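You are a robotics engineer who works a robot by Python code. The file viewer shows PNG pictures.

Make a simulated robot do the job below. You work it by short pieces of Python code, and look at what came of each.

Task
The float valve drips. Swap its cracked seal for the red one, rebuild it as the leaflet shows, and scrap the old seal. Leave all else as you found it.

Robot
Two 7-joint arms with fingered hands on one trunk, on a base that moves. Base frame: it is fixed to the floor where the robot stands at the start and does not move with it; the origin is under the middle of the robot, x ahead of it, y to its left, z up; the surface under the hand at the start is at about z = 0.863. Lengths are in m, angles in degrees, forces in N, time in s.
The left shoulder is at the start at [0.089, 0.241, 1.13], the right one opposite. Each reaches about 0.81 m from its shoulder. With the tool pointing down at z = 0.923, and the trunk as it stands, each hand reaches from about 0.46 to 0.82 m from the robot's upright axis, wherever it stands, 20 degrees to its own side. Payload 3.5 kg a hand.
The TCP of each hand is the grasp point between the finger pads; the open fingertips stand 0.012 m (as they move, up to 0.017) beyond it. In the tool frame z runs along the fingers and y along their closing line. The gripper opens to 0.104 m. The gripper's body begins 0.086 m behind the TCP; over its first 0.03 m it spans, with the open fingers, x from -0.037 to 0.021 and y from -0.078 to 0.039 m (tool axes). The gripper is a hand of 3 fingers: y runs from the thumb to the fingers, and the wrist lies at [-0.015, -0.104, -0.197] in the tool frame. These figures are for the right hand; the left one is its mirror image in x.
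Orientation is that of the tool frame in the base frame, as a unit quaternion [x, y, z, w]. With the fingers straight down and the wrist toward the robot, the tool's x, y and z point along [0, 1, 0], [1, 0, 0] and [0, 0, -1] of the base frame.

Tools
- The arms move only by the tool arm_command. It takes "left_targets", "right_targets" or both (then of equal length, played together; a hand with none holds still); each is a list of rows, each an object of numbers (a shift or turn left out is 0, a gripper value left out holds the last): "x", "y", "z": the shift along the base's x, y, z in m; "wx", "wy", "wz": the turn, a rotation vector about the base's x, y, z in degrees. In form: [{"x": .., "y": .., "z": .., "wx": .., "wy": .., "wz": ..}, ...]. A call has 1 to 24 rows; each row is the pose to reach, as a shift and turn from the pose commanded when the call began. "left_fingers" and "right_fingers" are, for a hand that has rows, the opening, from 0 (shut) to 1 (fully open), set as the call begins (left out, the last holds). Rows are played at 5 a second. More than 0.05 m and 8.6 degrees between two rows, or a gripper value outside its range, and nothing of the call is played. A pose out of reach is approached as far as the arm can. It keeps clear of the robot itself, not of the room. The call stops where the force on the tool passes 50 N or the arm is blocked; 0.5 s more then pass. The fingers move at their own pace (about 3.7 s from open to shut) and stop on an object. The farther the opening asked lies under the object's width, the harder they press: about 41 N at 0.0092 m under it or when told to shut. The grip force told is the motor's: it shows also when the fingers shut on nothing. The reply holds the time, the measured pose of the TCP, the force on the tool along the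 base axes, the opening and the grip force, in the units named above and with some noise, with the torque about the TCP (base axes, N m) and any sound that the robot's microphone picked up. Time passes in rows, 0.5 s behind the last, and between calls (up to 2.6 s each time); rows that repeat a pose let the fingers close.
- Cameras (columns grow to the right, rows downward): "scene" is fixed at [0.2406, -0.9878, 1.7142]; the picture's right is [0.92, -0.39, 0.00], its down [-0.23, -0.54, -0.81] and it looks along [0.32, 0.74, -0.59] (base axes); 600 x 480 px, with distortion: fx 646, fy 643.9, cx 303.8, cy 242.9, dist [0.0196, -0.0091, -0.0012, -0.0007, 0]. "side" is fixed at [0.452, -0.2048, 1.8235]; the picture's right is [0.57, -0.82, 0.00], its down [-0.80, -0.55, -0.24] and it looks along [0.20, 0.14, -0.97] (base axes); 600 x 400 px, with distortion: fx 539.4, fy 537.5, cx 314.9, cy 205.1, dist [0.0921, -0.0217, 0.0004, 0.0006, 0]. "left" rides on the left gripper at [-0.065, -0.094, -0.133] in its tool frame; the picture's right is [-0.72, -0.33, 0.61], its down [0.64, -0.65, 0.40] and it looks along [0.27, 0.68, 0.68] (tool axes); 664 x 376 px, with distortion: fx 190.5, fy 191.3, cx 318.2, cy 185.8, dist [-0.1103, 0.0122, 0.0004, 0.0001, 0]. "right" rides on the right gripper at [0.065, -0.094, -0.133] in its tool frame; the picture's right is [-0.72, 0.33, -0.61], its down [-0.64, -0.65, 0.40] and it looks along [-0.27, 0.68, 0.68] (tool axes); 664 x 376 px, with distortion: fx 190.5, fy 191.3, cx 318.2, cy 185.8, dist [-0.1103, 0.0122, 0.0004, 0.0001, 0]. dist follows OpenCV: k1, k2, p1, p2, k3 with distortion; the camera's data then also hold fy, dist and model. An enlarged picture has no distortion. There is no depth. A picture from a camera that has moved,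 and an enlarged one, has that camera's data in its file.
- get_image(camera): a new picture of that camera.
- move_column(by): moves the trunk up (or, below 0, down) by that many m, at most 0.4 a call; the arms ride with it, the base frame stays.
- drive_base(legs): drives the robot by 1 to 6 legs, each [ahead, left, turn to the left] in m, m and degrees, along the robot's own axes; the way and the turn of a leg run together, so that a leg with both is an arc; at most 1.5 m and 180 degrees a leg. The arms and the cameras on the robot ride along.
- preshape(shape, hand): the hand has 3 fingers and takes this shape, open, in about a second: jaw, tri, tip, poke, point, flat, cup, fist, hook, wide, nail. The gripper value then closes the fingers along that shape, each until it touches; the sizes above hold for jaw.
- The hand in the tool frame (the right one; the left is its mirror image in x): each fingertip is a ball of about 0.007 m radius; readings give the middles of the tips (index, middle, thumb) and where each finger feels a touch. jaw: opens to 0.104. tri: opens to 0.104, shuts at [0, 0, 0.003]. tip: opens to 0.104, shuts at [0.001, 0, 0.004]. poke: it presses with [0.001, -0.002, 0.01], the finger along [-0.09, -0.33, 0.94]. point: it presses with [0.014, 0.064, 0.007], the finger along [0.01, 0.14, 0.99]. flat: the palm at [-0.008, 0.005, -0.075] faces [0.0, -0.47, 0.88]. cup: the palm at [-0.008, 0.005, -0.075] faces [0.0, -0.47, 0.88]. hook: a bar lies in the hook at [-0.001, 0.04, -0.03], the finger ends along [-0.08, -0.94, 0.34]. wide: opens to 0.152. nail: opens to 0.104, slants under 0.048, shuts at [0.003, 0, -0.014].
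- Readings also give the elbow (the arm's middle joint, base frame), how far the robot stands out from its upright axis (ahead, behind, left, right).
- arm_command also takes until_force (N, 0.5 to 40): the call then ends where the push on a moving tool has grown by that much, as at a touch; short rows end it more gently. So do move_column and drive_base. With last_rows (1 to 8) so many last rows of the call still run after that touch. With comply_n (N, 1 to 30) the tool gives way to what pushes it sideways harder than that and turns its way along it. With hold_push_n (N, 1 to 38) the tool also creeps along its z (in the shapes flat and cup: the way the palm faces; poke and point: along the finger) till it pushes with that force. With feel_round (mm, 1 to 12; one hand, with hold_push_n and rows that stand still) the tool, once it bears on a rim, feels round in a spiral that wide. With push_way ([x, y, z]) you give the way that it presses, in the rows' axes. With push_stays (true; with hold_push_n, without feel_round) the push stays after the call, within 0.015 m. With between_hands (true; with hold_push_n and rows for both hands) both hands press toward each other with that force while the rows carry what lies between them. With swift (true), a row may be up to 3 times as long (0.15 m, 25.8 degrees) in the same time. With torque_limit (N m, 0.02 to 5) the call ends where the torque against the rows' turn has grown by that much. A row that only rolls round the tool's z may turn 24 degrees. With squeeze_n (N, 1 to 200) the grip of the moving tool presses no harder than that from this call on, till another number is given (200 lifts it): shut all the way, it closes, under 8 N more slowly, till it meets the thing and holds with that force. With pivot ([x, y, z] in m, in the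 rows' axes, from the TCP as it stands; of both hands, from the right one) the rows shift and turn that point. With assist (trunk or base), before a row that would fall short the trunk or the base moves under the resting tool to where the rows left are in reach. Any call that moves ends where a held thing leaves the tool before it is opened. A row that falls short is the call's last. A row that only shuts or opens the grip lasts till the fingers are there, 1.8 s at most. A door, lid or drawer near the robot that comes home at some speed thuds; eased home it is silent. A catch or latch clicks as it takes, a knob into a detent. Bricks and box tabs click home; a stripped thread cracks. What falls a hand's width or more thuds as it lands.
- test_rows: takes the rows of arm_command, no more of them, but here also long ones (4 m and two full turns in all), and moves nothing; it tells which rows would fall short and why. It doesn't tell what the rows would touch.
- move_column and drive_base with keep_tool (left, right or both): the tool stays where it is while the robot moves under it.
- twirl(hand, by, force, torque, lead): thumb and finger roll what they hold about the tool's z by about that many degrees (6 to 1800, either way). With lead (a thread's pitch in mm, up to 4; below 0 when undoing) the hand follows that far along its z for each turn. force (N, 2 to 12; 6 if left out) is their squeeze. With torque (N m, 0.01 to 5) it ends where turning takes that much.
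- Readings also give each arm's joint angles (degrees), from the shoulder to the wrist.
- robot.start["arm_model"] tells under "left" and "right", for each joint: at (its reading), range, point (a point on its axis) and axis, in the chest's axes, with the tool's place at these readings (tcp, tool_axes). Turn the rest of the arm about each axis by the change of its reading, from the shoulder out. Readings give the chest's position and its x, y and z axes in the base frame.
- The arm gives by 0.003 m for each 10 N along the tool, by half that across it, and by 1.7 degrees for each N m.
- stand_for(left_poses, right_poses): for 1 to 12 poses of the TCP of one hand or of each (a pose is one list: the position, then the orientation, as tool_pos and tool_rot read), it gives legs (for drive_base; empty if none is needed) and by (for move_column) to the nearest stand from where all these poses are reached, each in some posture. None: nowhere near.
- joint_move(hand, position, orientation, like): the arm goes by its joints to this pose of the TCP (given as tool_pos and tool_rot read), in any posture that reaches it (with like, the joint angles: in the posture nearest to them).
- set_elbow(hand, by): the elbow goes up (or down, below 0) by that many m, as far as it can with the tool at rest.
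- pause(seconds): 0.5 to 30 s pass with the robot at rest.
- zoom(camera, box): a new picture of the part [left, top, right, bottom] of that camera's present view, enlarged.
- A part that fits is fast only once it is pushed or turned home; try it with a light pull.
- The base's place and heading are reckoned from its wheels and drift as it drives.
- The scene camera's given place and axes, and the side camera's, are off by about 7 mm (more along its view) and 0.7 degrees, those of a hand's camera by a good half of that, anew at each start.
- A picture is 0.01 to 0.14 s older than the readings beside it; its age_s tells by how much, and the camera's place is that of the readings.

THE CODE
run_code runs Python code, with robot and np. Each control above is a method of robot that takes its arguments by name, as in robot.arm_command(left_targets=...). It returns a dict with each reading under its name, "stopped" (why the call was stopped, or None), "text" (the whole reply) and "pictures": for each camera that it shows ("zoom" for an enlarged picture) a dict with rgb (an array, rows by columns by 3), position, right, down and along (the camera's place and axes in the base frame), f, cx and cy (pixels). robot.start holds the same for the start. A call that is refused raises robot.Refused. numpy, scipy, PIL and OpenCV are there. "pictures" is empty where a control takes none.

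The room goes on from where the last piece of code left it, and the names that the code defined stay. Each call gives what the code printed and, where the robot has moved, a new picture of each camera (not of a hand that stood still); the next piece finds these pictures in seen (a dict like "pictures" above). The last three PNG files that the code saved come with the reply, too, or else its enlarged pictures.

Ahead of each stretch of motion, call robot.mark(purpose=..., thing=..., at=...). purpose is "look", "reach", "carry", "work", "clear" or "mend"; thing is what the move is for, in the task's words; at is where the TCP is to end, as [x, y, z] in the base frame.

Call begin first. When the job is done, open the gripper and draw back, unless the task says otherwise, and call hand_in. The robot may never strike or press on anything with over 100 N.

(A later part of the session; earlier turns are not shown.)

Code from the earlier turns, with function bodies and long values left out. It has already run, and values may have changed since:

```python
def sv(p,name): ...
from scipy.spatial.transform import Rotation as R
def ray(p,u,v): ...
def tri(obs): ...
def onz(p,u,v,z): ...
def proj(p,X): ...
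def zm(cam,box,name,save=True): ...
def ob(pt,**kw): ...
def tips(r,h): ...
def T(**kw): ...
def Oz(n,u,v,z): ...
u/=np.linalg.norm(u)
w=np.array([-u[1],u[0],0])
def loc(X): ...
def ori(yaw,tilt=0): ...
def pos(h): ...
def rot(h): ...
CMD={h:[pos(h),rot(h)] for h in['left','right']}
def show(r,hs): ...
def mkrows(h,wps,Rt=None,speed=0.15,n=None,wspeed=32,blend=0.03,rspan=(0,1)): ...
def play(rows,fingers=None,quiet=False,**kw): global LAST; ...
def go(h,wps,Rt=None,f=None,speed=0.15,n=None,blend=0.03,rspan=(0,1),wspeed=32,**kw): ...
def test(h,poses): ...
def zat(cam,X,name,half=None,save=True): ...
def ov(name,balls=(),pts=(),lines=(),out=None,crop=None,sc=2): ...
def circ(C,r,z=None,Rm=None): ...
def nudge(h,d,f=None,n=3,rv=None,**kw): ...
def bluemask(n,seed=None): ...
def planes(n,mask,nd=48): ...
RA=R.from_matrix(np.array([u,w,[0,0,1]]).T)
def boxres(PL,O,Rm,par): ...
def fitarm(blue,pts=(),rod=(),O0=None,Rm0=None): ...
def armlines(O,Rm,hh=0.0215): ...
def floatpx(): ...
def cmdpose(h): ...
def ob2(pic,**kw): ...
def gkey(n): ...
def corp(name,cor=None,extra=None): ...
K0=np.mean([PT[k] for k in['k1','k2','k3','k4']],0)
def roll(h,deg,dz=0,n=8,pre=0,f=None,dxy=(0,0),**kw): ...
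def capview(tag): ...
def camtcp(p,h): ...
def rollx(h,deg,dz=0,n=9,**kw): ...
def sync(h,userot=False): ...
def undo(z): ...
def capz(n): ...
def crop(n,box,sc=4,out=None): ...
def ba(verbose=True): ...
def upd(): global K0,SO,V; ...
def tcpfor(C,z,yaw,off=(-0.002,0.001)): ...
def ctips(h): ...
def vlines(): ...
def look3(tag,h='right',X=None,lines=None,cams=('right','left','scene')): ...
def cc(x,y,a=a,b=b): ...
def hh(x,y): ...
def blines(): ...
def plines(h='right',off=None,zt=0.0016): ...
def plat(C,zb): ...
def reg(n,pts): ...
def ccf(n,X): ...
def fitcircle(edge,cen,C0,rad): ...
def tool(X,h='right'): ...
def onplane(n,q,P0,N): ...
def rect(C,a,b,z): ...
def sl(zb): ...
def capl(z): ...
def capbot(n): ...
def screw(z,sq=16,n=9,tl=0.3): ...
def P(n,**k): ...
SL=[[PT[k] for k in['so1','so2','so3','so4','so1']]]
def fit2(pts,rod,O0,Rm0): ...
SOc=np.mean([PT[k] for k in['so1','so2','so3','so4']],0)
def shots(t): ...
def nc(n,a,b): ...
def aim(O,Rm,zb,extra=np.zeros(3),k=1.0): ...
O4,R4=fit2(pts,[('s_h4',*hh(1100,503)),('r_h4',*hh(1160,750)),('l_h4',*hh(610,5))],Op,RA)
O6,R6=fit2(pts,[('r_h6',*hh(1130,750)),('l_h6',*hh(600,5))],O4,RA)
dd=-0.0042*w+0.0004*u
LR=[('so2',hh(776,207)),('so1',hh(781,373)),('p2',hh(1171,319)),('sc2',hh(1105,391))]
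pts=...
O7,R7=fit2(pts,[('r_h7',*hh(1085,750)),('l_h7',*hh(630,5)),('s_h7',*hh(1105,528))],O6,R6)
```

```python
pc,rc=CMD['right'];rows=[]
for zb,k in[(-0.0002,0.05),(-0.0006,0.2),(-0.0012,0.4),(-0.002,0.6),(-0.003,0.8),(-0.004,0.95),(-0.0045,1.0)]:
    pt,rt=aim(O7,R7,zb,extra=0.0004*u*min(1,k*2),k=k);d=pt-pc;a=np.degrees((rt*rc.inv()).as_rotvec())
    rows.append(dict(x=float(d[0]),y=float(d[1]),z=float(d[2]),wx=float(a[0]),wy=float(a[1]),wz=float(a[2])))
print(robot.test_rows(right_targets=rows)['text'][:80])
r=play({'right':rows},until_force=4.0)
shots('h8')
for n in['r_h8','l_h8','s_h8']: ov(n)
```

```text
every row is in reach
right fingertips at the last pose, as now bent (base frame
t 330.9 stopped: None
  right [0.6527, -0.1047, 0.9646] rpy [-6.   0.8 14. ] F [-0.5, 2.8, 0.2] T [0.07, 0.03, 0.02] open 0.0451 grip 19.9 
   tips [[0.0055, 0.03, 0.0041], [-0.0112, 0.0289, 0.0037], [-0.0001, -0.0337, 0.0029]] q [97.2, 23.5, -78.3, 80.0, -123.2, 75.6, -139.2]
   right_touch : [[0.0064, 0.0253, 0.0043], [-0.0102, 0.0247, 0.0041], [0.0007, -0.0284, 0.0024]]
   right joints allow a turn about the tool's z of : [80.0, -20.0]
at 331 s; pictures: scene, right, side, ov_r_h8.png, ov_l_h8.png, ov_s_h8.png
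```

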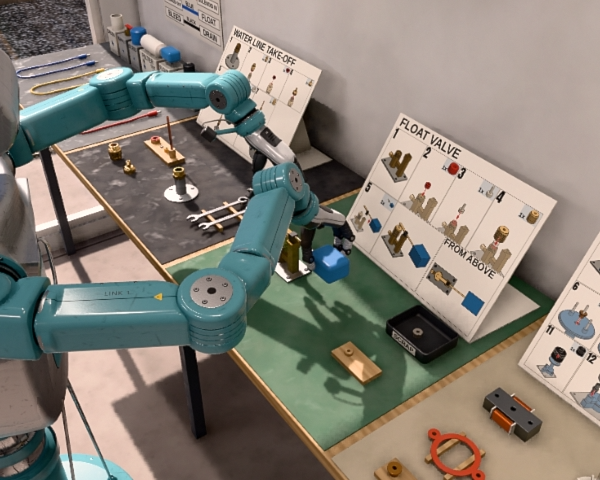

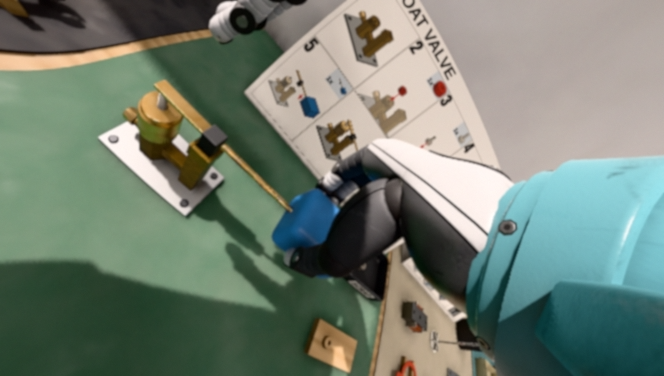

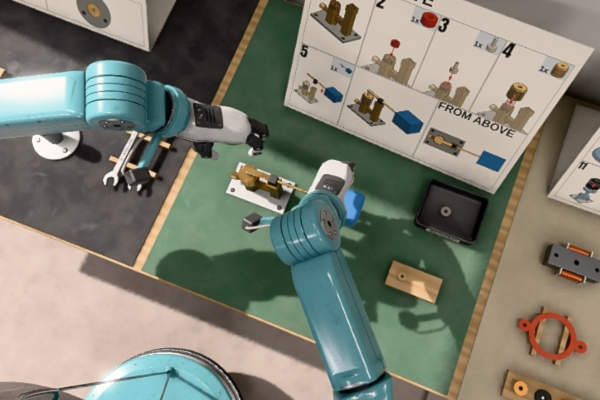

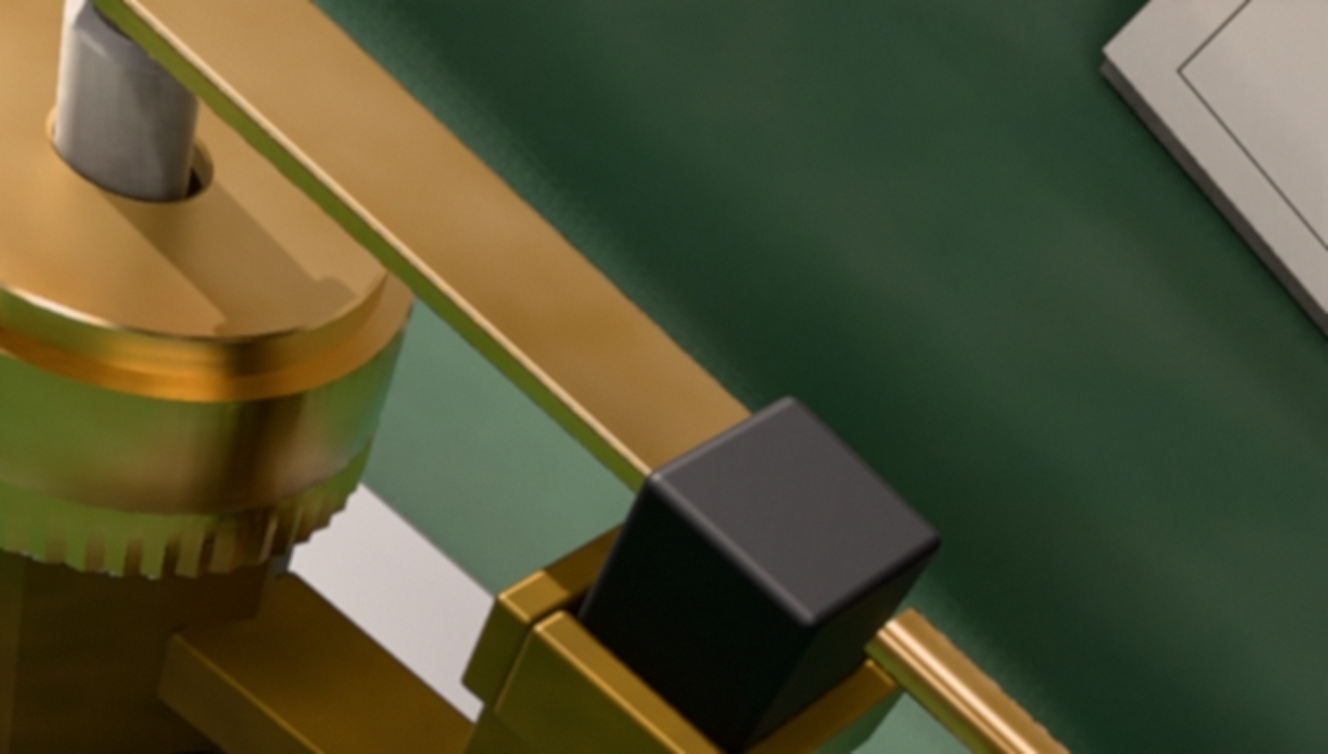

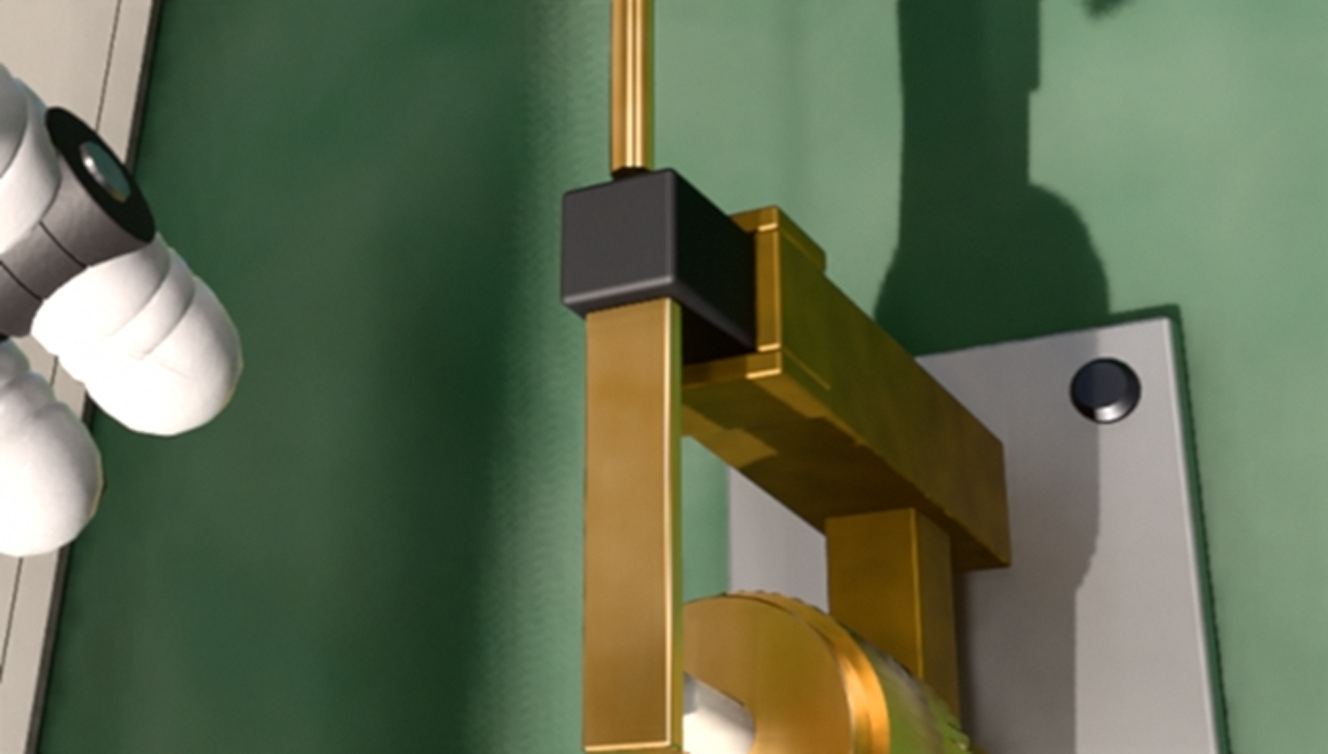

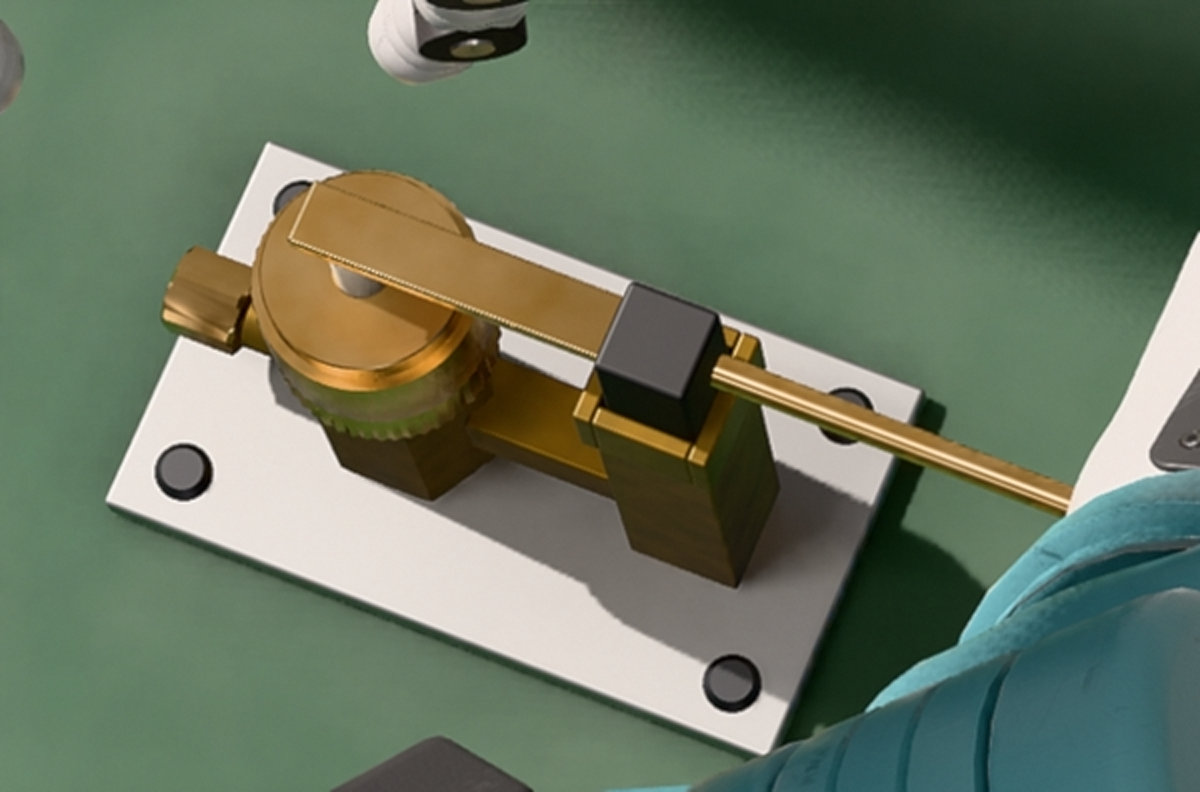

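```python
dd=-0.0007*u
rows=[dict(x=float(dd[0]*a),y=float(dd[1]*a),z=-z/1000) for a,z in[(0.7,0.2),(1,1),(1,2),(1,3),(1,3.8)]]
r=play({'right':rows})
shots('h9')
for n in['l_h9','s_h9']: ov(n)
ov('c_h9',lines=armlines(K0,RA,0.0157),crop=[230,160,450,350],sc=5)
```

```text
t 332.2 stopped: None
  right [0.6547, -0.1026, 0.9607] rpy [-6.2  0.7 14. ] F [-0.2, 0.2, 0.9] T [0.11, -0.05, -0.02] open 0.045 grip 20.2 
   tips [[0.0055, 0.03, 0.0041], [-0.0112, 0.0289, 0.0037], [-0.0001, -0.0337, 0.0029]] q [96.9, 23.5, -78.6, 80.2, -123.7, 75.3, -138.8]
   right_touch : [[0.0054, 0.0246, 0.0043], [-0.011, 0.0241, 0.0044], [0.0, -0.0297, 0.0026]]
   right joints allow a turn about the tool's z of : [80.0, -20.0]
at 332 s; pictures: scene, right, side, ov_l_h9.png, ov_s_h9.png, ov_c_h9.png
```

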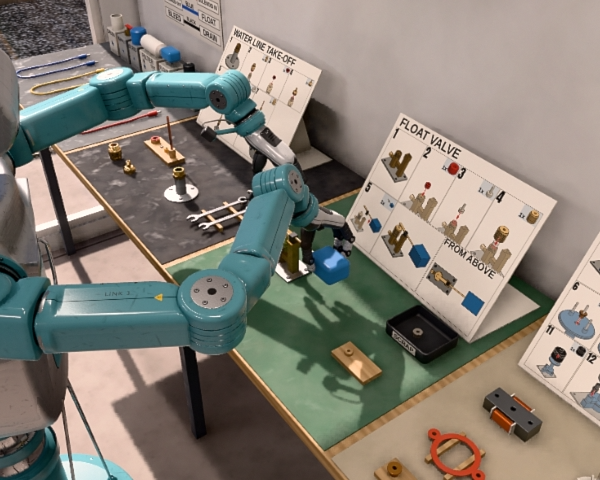

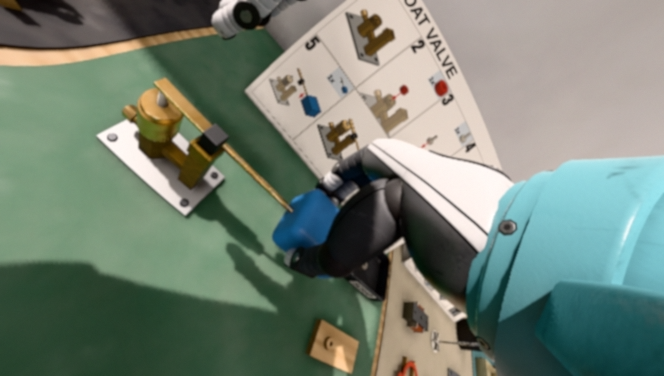

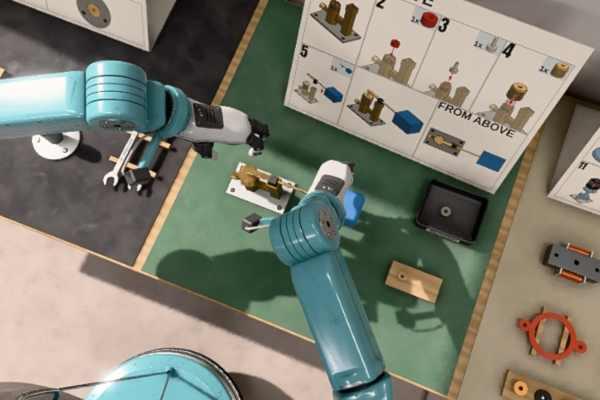

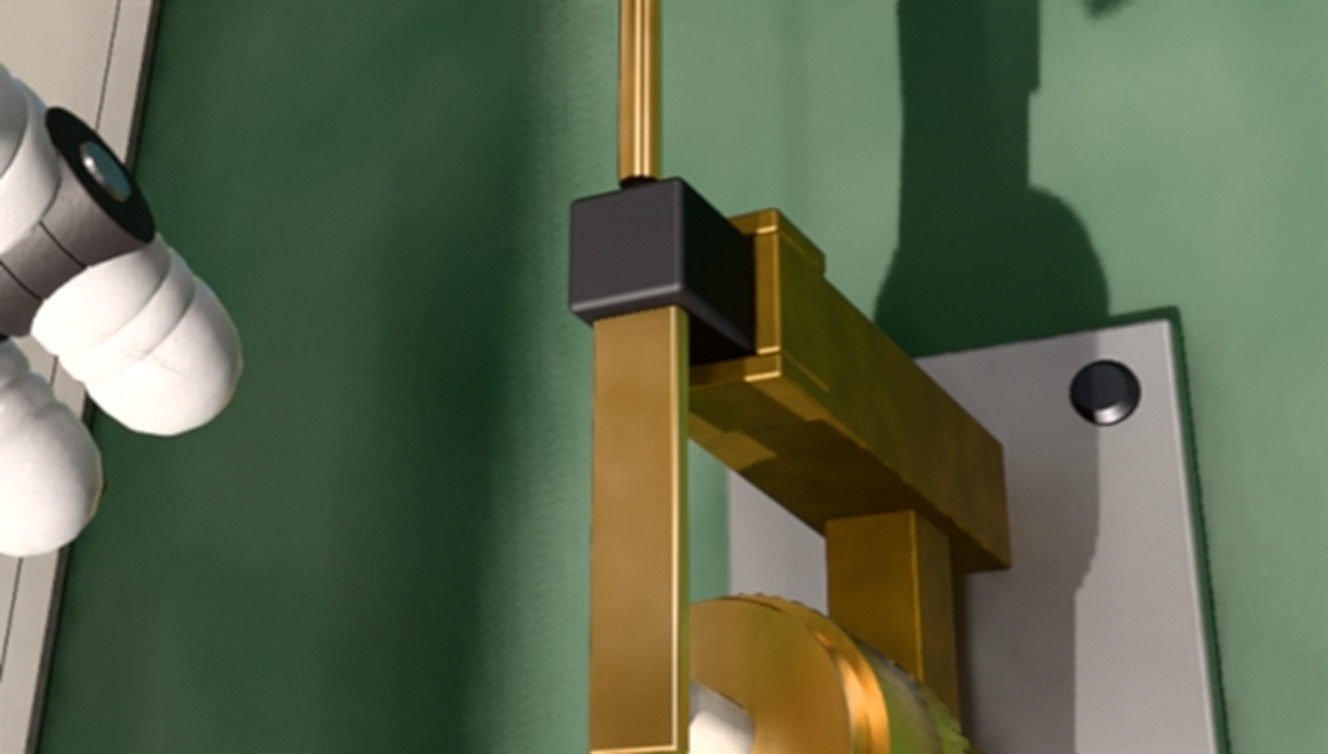

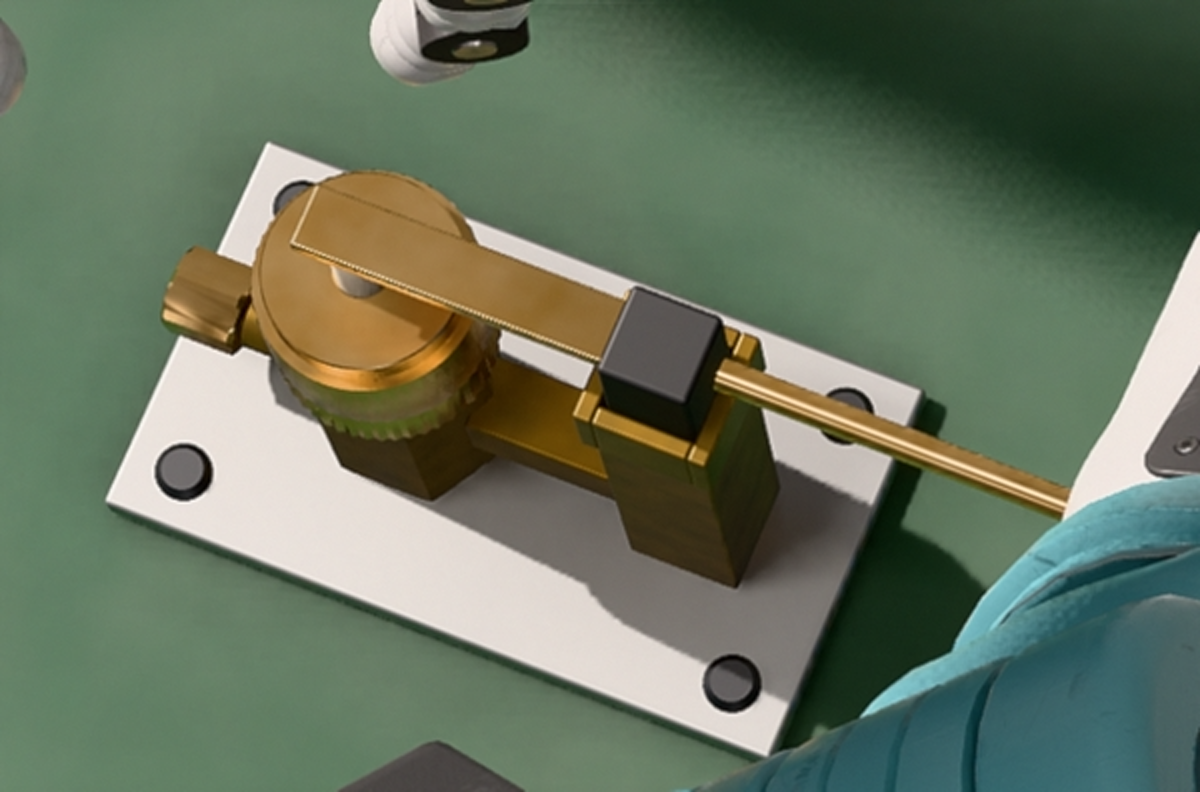

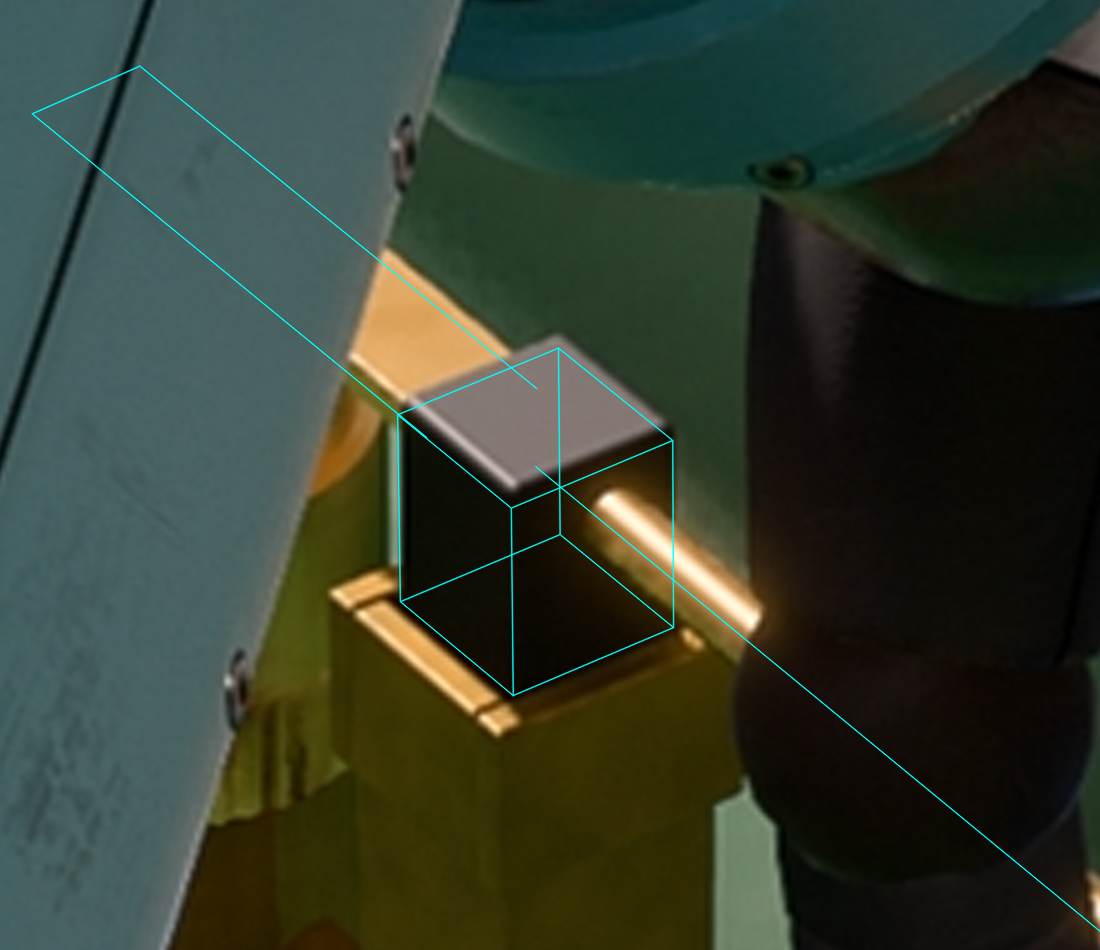

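```python
pc,rc=CMD['right'];camR=pc+rc.apply([0.065,-0.094,-0.133]);print('camR',camR)
for yaw in(-45,-55,-60):
    Rl=ori(yaw);tp=K0+0.0004*u-Rl.apply([-0.001,-0.002,0.010])
    camL=tp+Rl.apply([-0.065,-0.094,-0.133])
    print(yaw,tp,camL,np.linalg.norm(camL-camR))
    # left hand box corners in right tool frame
    C=np.array([[x,y,z] for x in(-0.023,0.028) for y in(-0.055,0.041) for z in(-0.129,0.01)])
    print('  min x in right tool',rc.inv().apply(tp+Rl.apply(C)-pc)[:,0].min(),' camR in left tool',Rl.inv().apply(camR-tp))
    test('left',[(tp+[0,0,0.02],Rl),(tp-[0,0,0.005],Rl)])
```

```text
camR [ 0.5451 -0.0519  1.0861]
-45 [ 0.6302 -0.0023  0.9714] [0.5178 0.0182 1.1044] 0.07739346947338455
  min x in right tool 0.04369255967894808  camR in left tool [-0.0953 -0.0252 -0.1147]
every row is in reach
left fingertips at the last pose, as now bent (base frame): [[0.647, -0.028, 0.962], [0.658, -0.015, 0.962], [0.609, 0.02, 0.963]]
-55 [ 0.6301 -0.0027  0.9714] [0.5229 0.0371 1.1044] 0.09346105665998963
  min x in right tool 0.04389158926917179  camR in left tool [-0.0979 -0.0084 -0.1147]
every row is in reach
left fingertips at the last pose, as now bent (base frame): [[0.642, -0.031, 0.962], [0.656, -0.02, 0.962], [0.613, 0.023, 0.963]]
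-60 [ 0.63   -0.0028  0.9714] [0.5267 0.0461 1.1044] 0.10133154626269116
  min x in right tool 0.04453725630501703  camR in left tool [-0.0981  0.     -0.1147]
every row is in reach
left fingertips at the last pose, as now bent (base frame): [[0.639, -0.032, 0.962], [0.654, -0.023, 0.962], [0.615, 0.024, 0.963]]
at 332 s; pictures: scene, side
```

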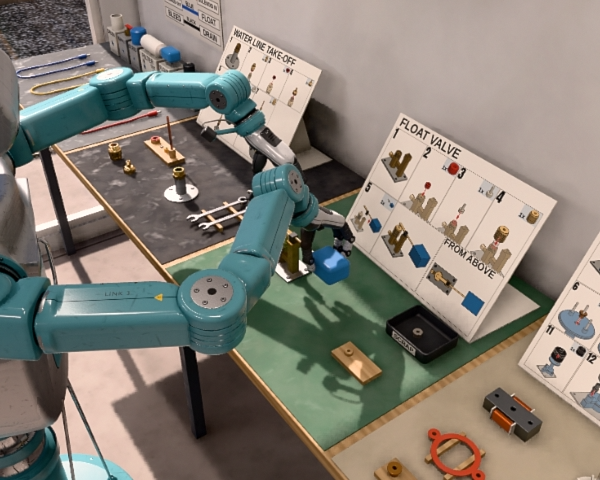

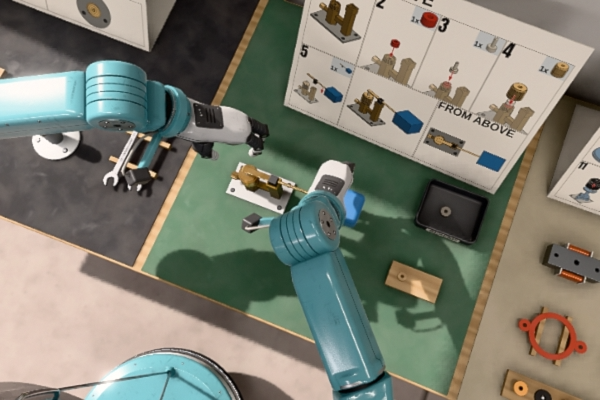

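```python
robot.mark(purpose='reach',thing='float arm hub',at=[0.629,-0.002,0.98])
r=robot.preshape(shape='poke',hand='left');LAST=r;show(r,['left','right'])
fd=np.array([0.09,-0.33,0.94]);fd/=np.linalg.norm(fd)
Rl0=ori(-50);a=np.cross(Rl0.apply(fd),[0,0,-1]);ang=np.arcsin(np.linalg.norm(a))
Rl=R.from_rotvec(a/np.linalg.norm(a)*ang*0.7)*Rl0
tips=np.array(r['left_fingertips']);print(Rl.apply(tips))
zat('scene',pos('left'),'c_pk',None,True)
zat('right',pos('left'),'r_pk',90,True)
```

```text
t 333.8 stopped: None
  left [0.616, 0.0603, 1.0264] rpy [ -0.   -0.1 -45.7] F [0.1, 0.3, -0.2] T [0.01, 0.02, -0.02] open 0.0 grip 0.0 
   tips [[-0.0024, 0.0052, 0.0042], [0.0086, -0.0032, -0.0418], [-0.0099, 0.0015, -0.0384]] q [106.9, 26.1, -82.3, 79.1, 87.9, -64.4, 8.8]
  right [0.6547, -0.1025, 0.9607] rpy [-6.1  0.6 14.1] F [0.4, 0.3, 0.9] T [0.08, -0.07, 0.01] open 0.045 grip 19.7 
   tips [[0.0055, 0.03, 0.0041], [-0.0112, 0.0289, 0.0037], [-0.0001, -0.0337, 0.0029]] q [96.8, 23.5, -78.6, 80.2, -123.8, 75.2, -138.7]
   right_touch : [[0.0061, 0.0244, 0.004], [-0.0103, 0.0247, 0.0042], [0.0001, -0.0289, 0.0024]]
[[ 0.0019 -0.0063 -0.0027]
 [ 0.0004  0.017   0.0393]
 [-0.0106  0.001   0.0382]]
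at 334 s; pictures: scene, left, side, c_pk.png, r_pk.png
```

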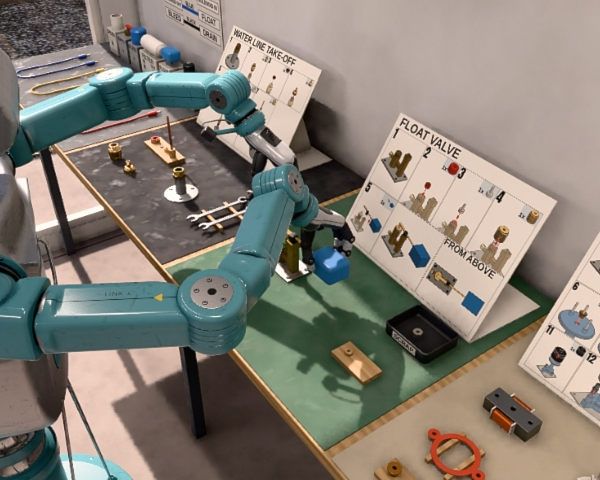

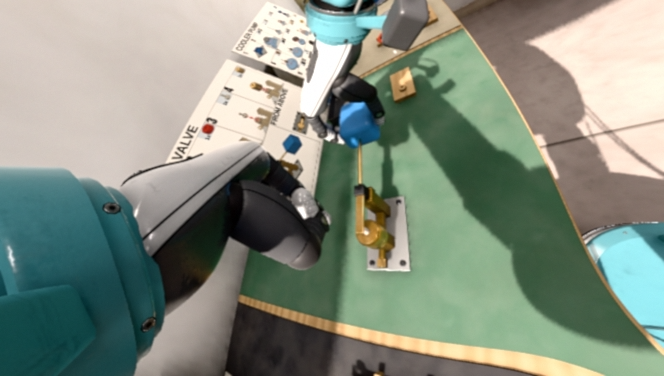

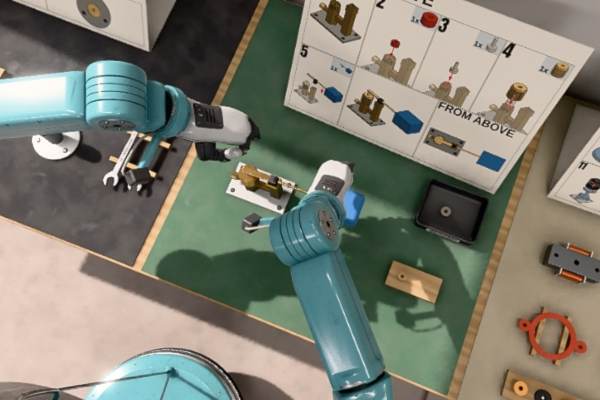

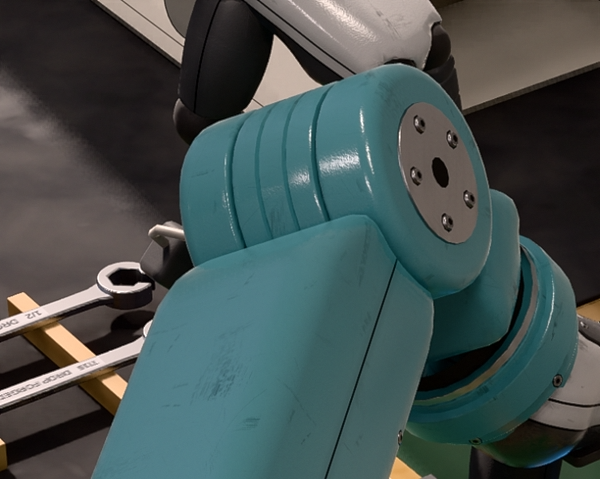

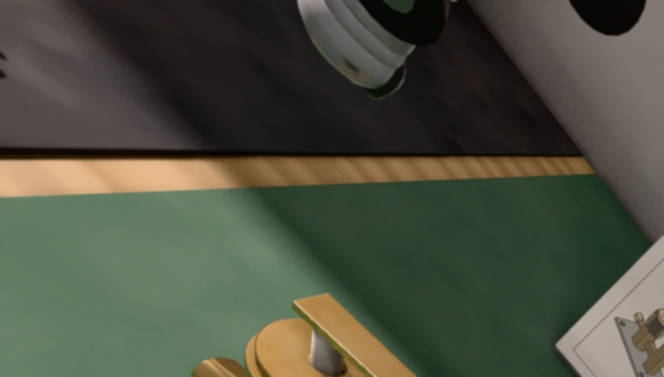

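```python
PP=np.array([-0.0017,0.001,0.0105])
HT=K0+0.0003*u+[0,0,0.0015]
tp=HT-Rl.apply(PP)+[0.0012,0.0002,-0.0008]
A=tp+[0,0,0.005]
rows=mkrows('left',[A+[0,0,0.02],A],Rl,speed=0.07,blend=0.02,rspan=(0,0.7))
t=robot.test_rows(left_targets=rows);print(t['text'])
if t['text'].startswith('every row'):
    r=play({'left':rows})
    shots('p1')
    for n in['r_p1','l_p1']: ov(n,ctips('left')[:1],lines=[[HT,HT+[0,0,0.012]]])
    ov('c_p1',ctips('left')[:1],lines=[[HT,HT+[0,0,0.012]]],crop=[220,110,460,330],sc=4)
```

```text
every row is in reach
left fingertips at the last pose, as now bent (base frame): [[0.631, -0.003, 0.974], [0.63, 0.02, 1.015], [0.618, 0.004, 1.016]]
t 335.8 stopped: None
  left [0.6287, 0.0036, 0.978] rpy [ -3.3 -13.5 -50.3] F [0.2, 0.0, 0.2] T [-0.02, 0.01, 0.0] open 0.0 grip 0.1 
   tips [[-0.0022, -0.0001, 0.0035], [0.0093, -0.004, -0.0475], [-0.006, -0.0027, -0.0407]] q [96.6, 25.3, -81.1, 80.7, 83.7, -45.8, 5.7]
   right_touch : [[0.0053, 0.0253, 0.0032], [-0.0109, 0.0249, 0.0042], [0.0, -0.0289, 0.0027]]
   left joints allow a turn about the tool's z of : [60.0, -70.0]
at 336 s; pictures: scene, left, side, ov_r_p1.png, ov_l_p1.png, ov_c_p1.png
```

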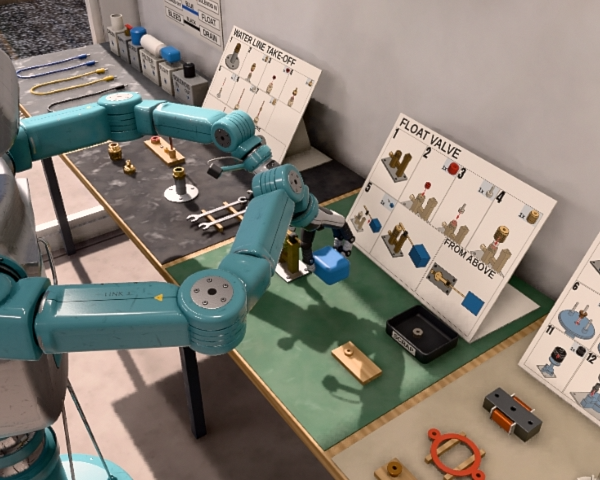

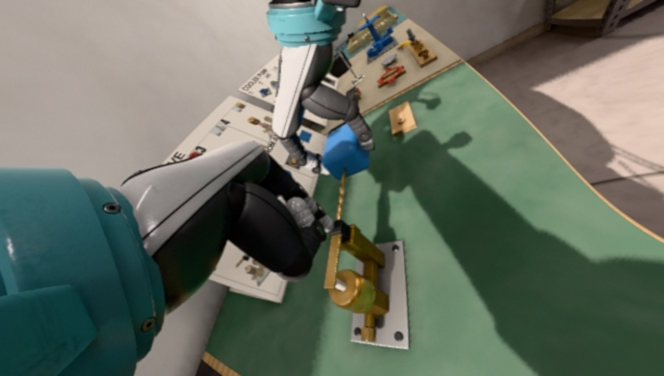

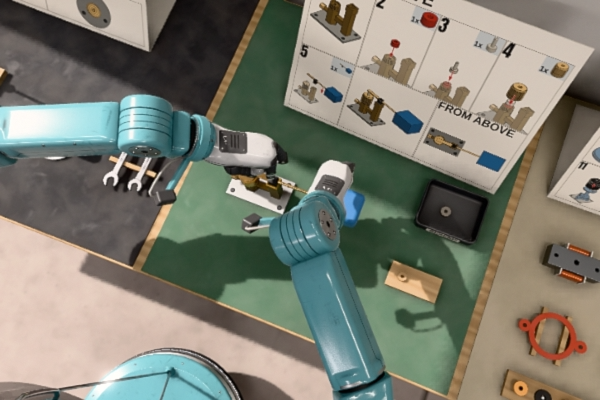

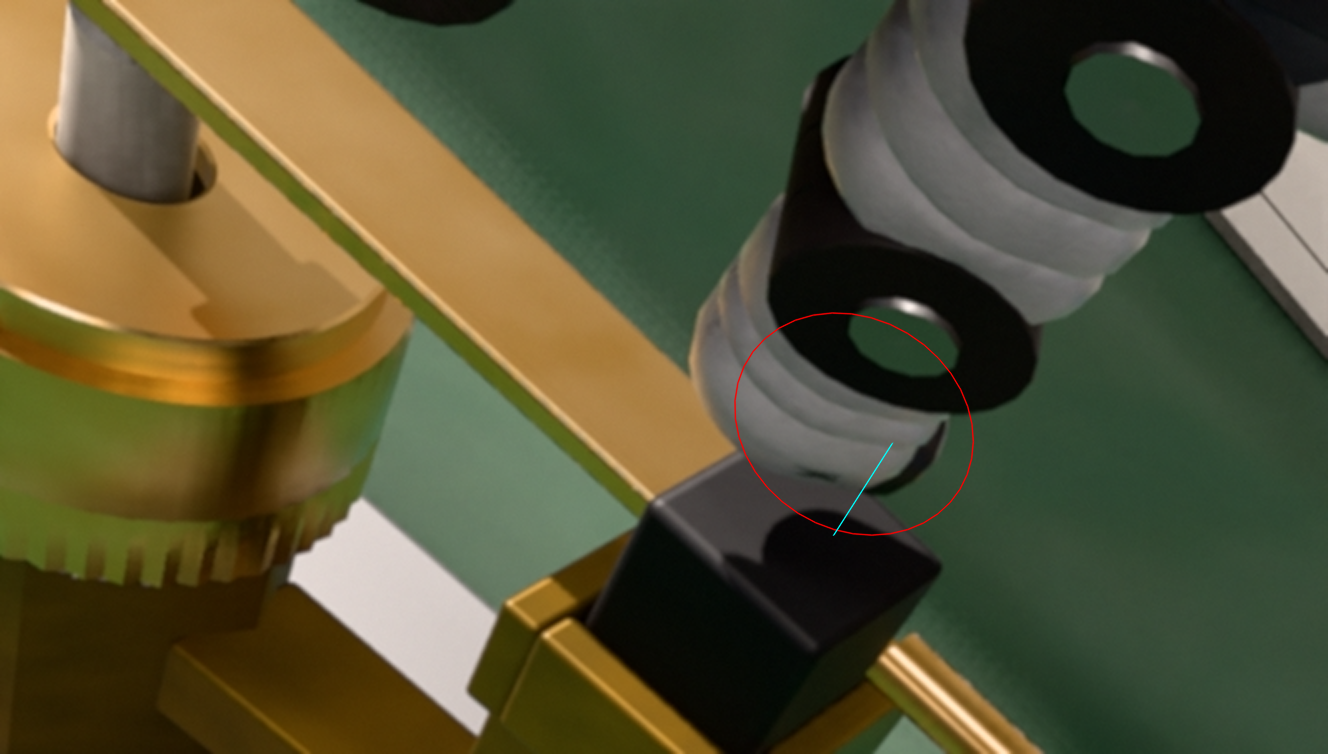

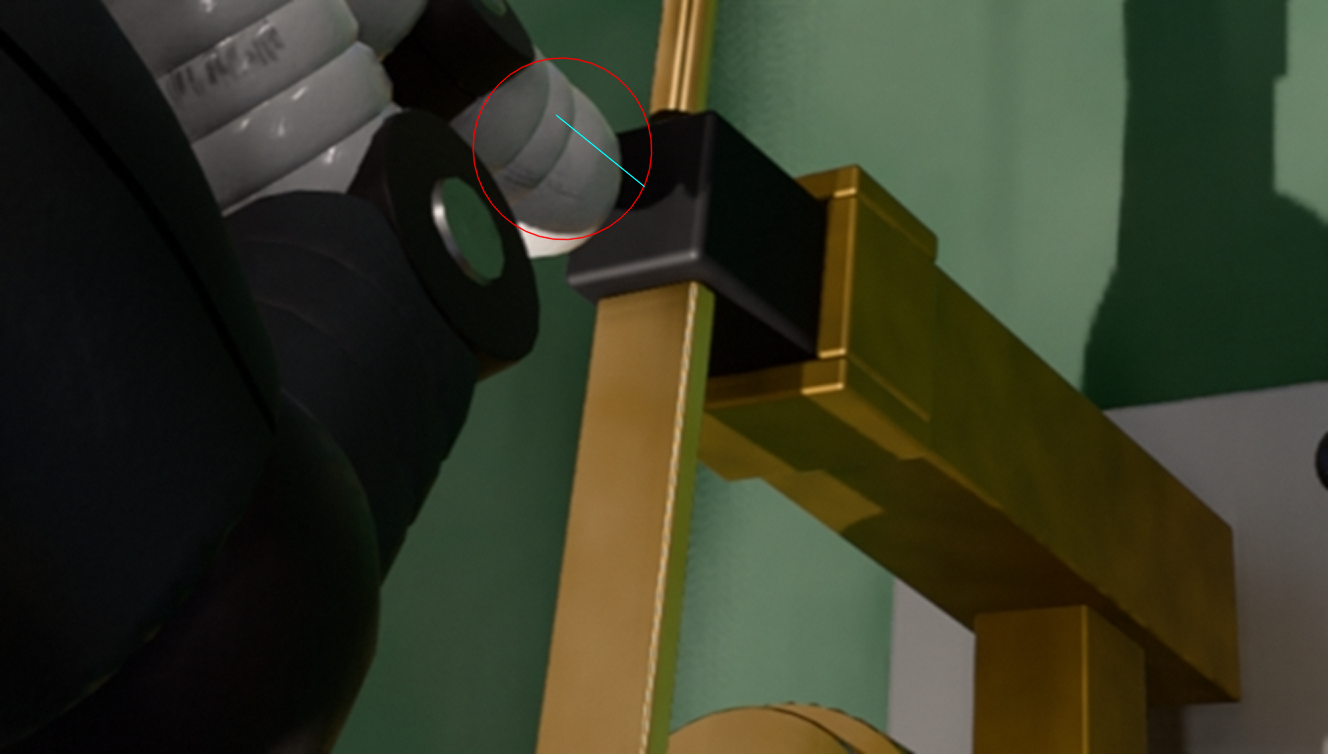

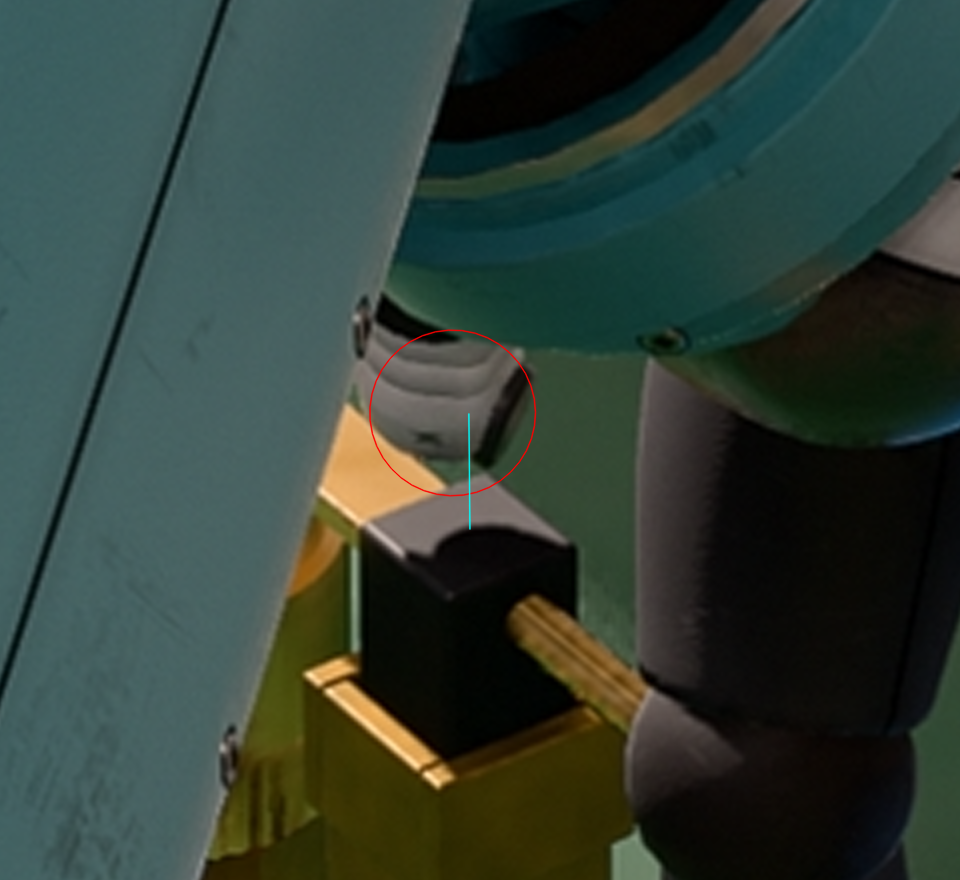

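```python
dd=0.0035*u
robot.mark(purpose='work',thing='float arm hub',at=(CMD['left'][0]+dd-[0,0,0.009]).tolist())
rows=[dict(x=float(dd[0]*a),y=float(dd[1]*a),z=-z/1000) for a,z in[(0.4,0.5),(0.85,2),(1,3.5),(1,5),(1,6),(1,7),(1,8),(1,9),(1,10),(1,11),(1,12),(1,13),(1,14),(1,15)]]
r=play({'left':rows},until_force=14,quiet=True);show(r,['left','right'])
shots('p2')
for n in['r_p2','l_p2']: ov(n)
ov('c_p2',lines=armlines(K0,RA,0.0157),crop=[220,110,460,330],sc=4)
```

```text
t 339.1 stopped: None
  left [0.6285, 0.001, 0.969] rpy [ -3.3 -14.  -50.2] F [-0.5, 2.5, 12.4] T [-0.09, 0.01, -0.01] open 0.0 grip 0.0 
   tips [[-0.0022, -0.0001, 0.0035], [0.0093, -0.004, -0.0475], [-0.006, -0.0027, -0.0407]] q [95.4, 24.9, -81.1, 80.4, 82.7, -44.6, 5.9]
  right [0.6535, -0.1029, 0.9603] rpy [-6.2  0.4 14. ] F [2.3, 0.6, -3.3] T [0.15, -0.13, -0.04] open 0.0447 grip 19.9 
   tips [[0.0066, 0.0281, 0.0037], [-0.0108, 0.0298, 0.0042], [-0.0001, -0.0337, 0.0029]] q [96.7, 23.5, -78.6, 80.2, -123.9, 75.1, -138.7]
   left_touch : [[-0.0053, 0.0031, 0.0111], None, None]
   right_touch : [[0.0071, 0.025, 0.0035], [-0.0111, 0.0244, 0.0042], [0.0, -0.0295, 0.0031]]
   left joints allow a turn about the tool's z of : [50.0, -70.0]
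   heard : snap
at 339 s; pictures: scene, left, side, ov_r_p2.png, ov_l_p2.png, ov_c_p2.png
```

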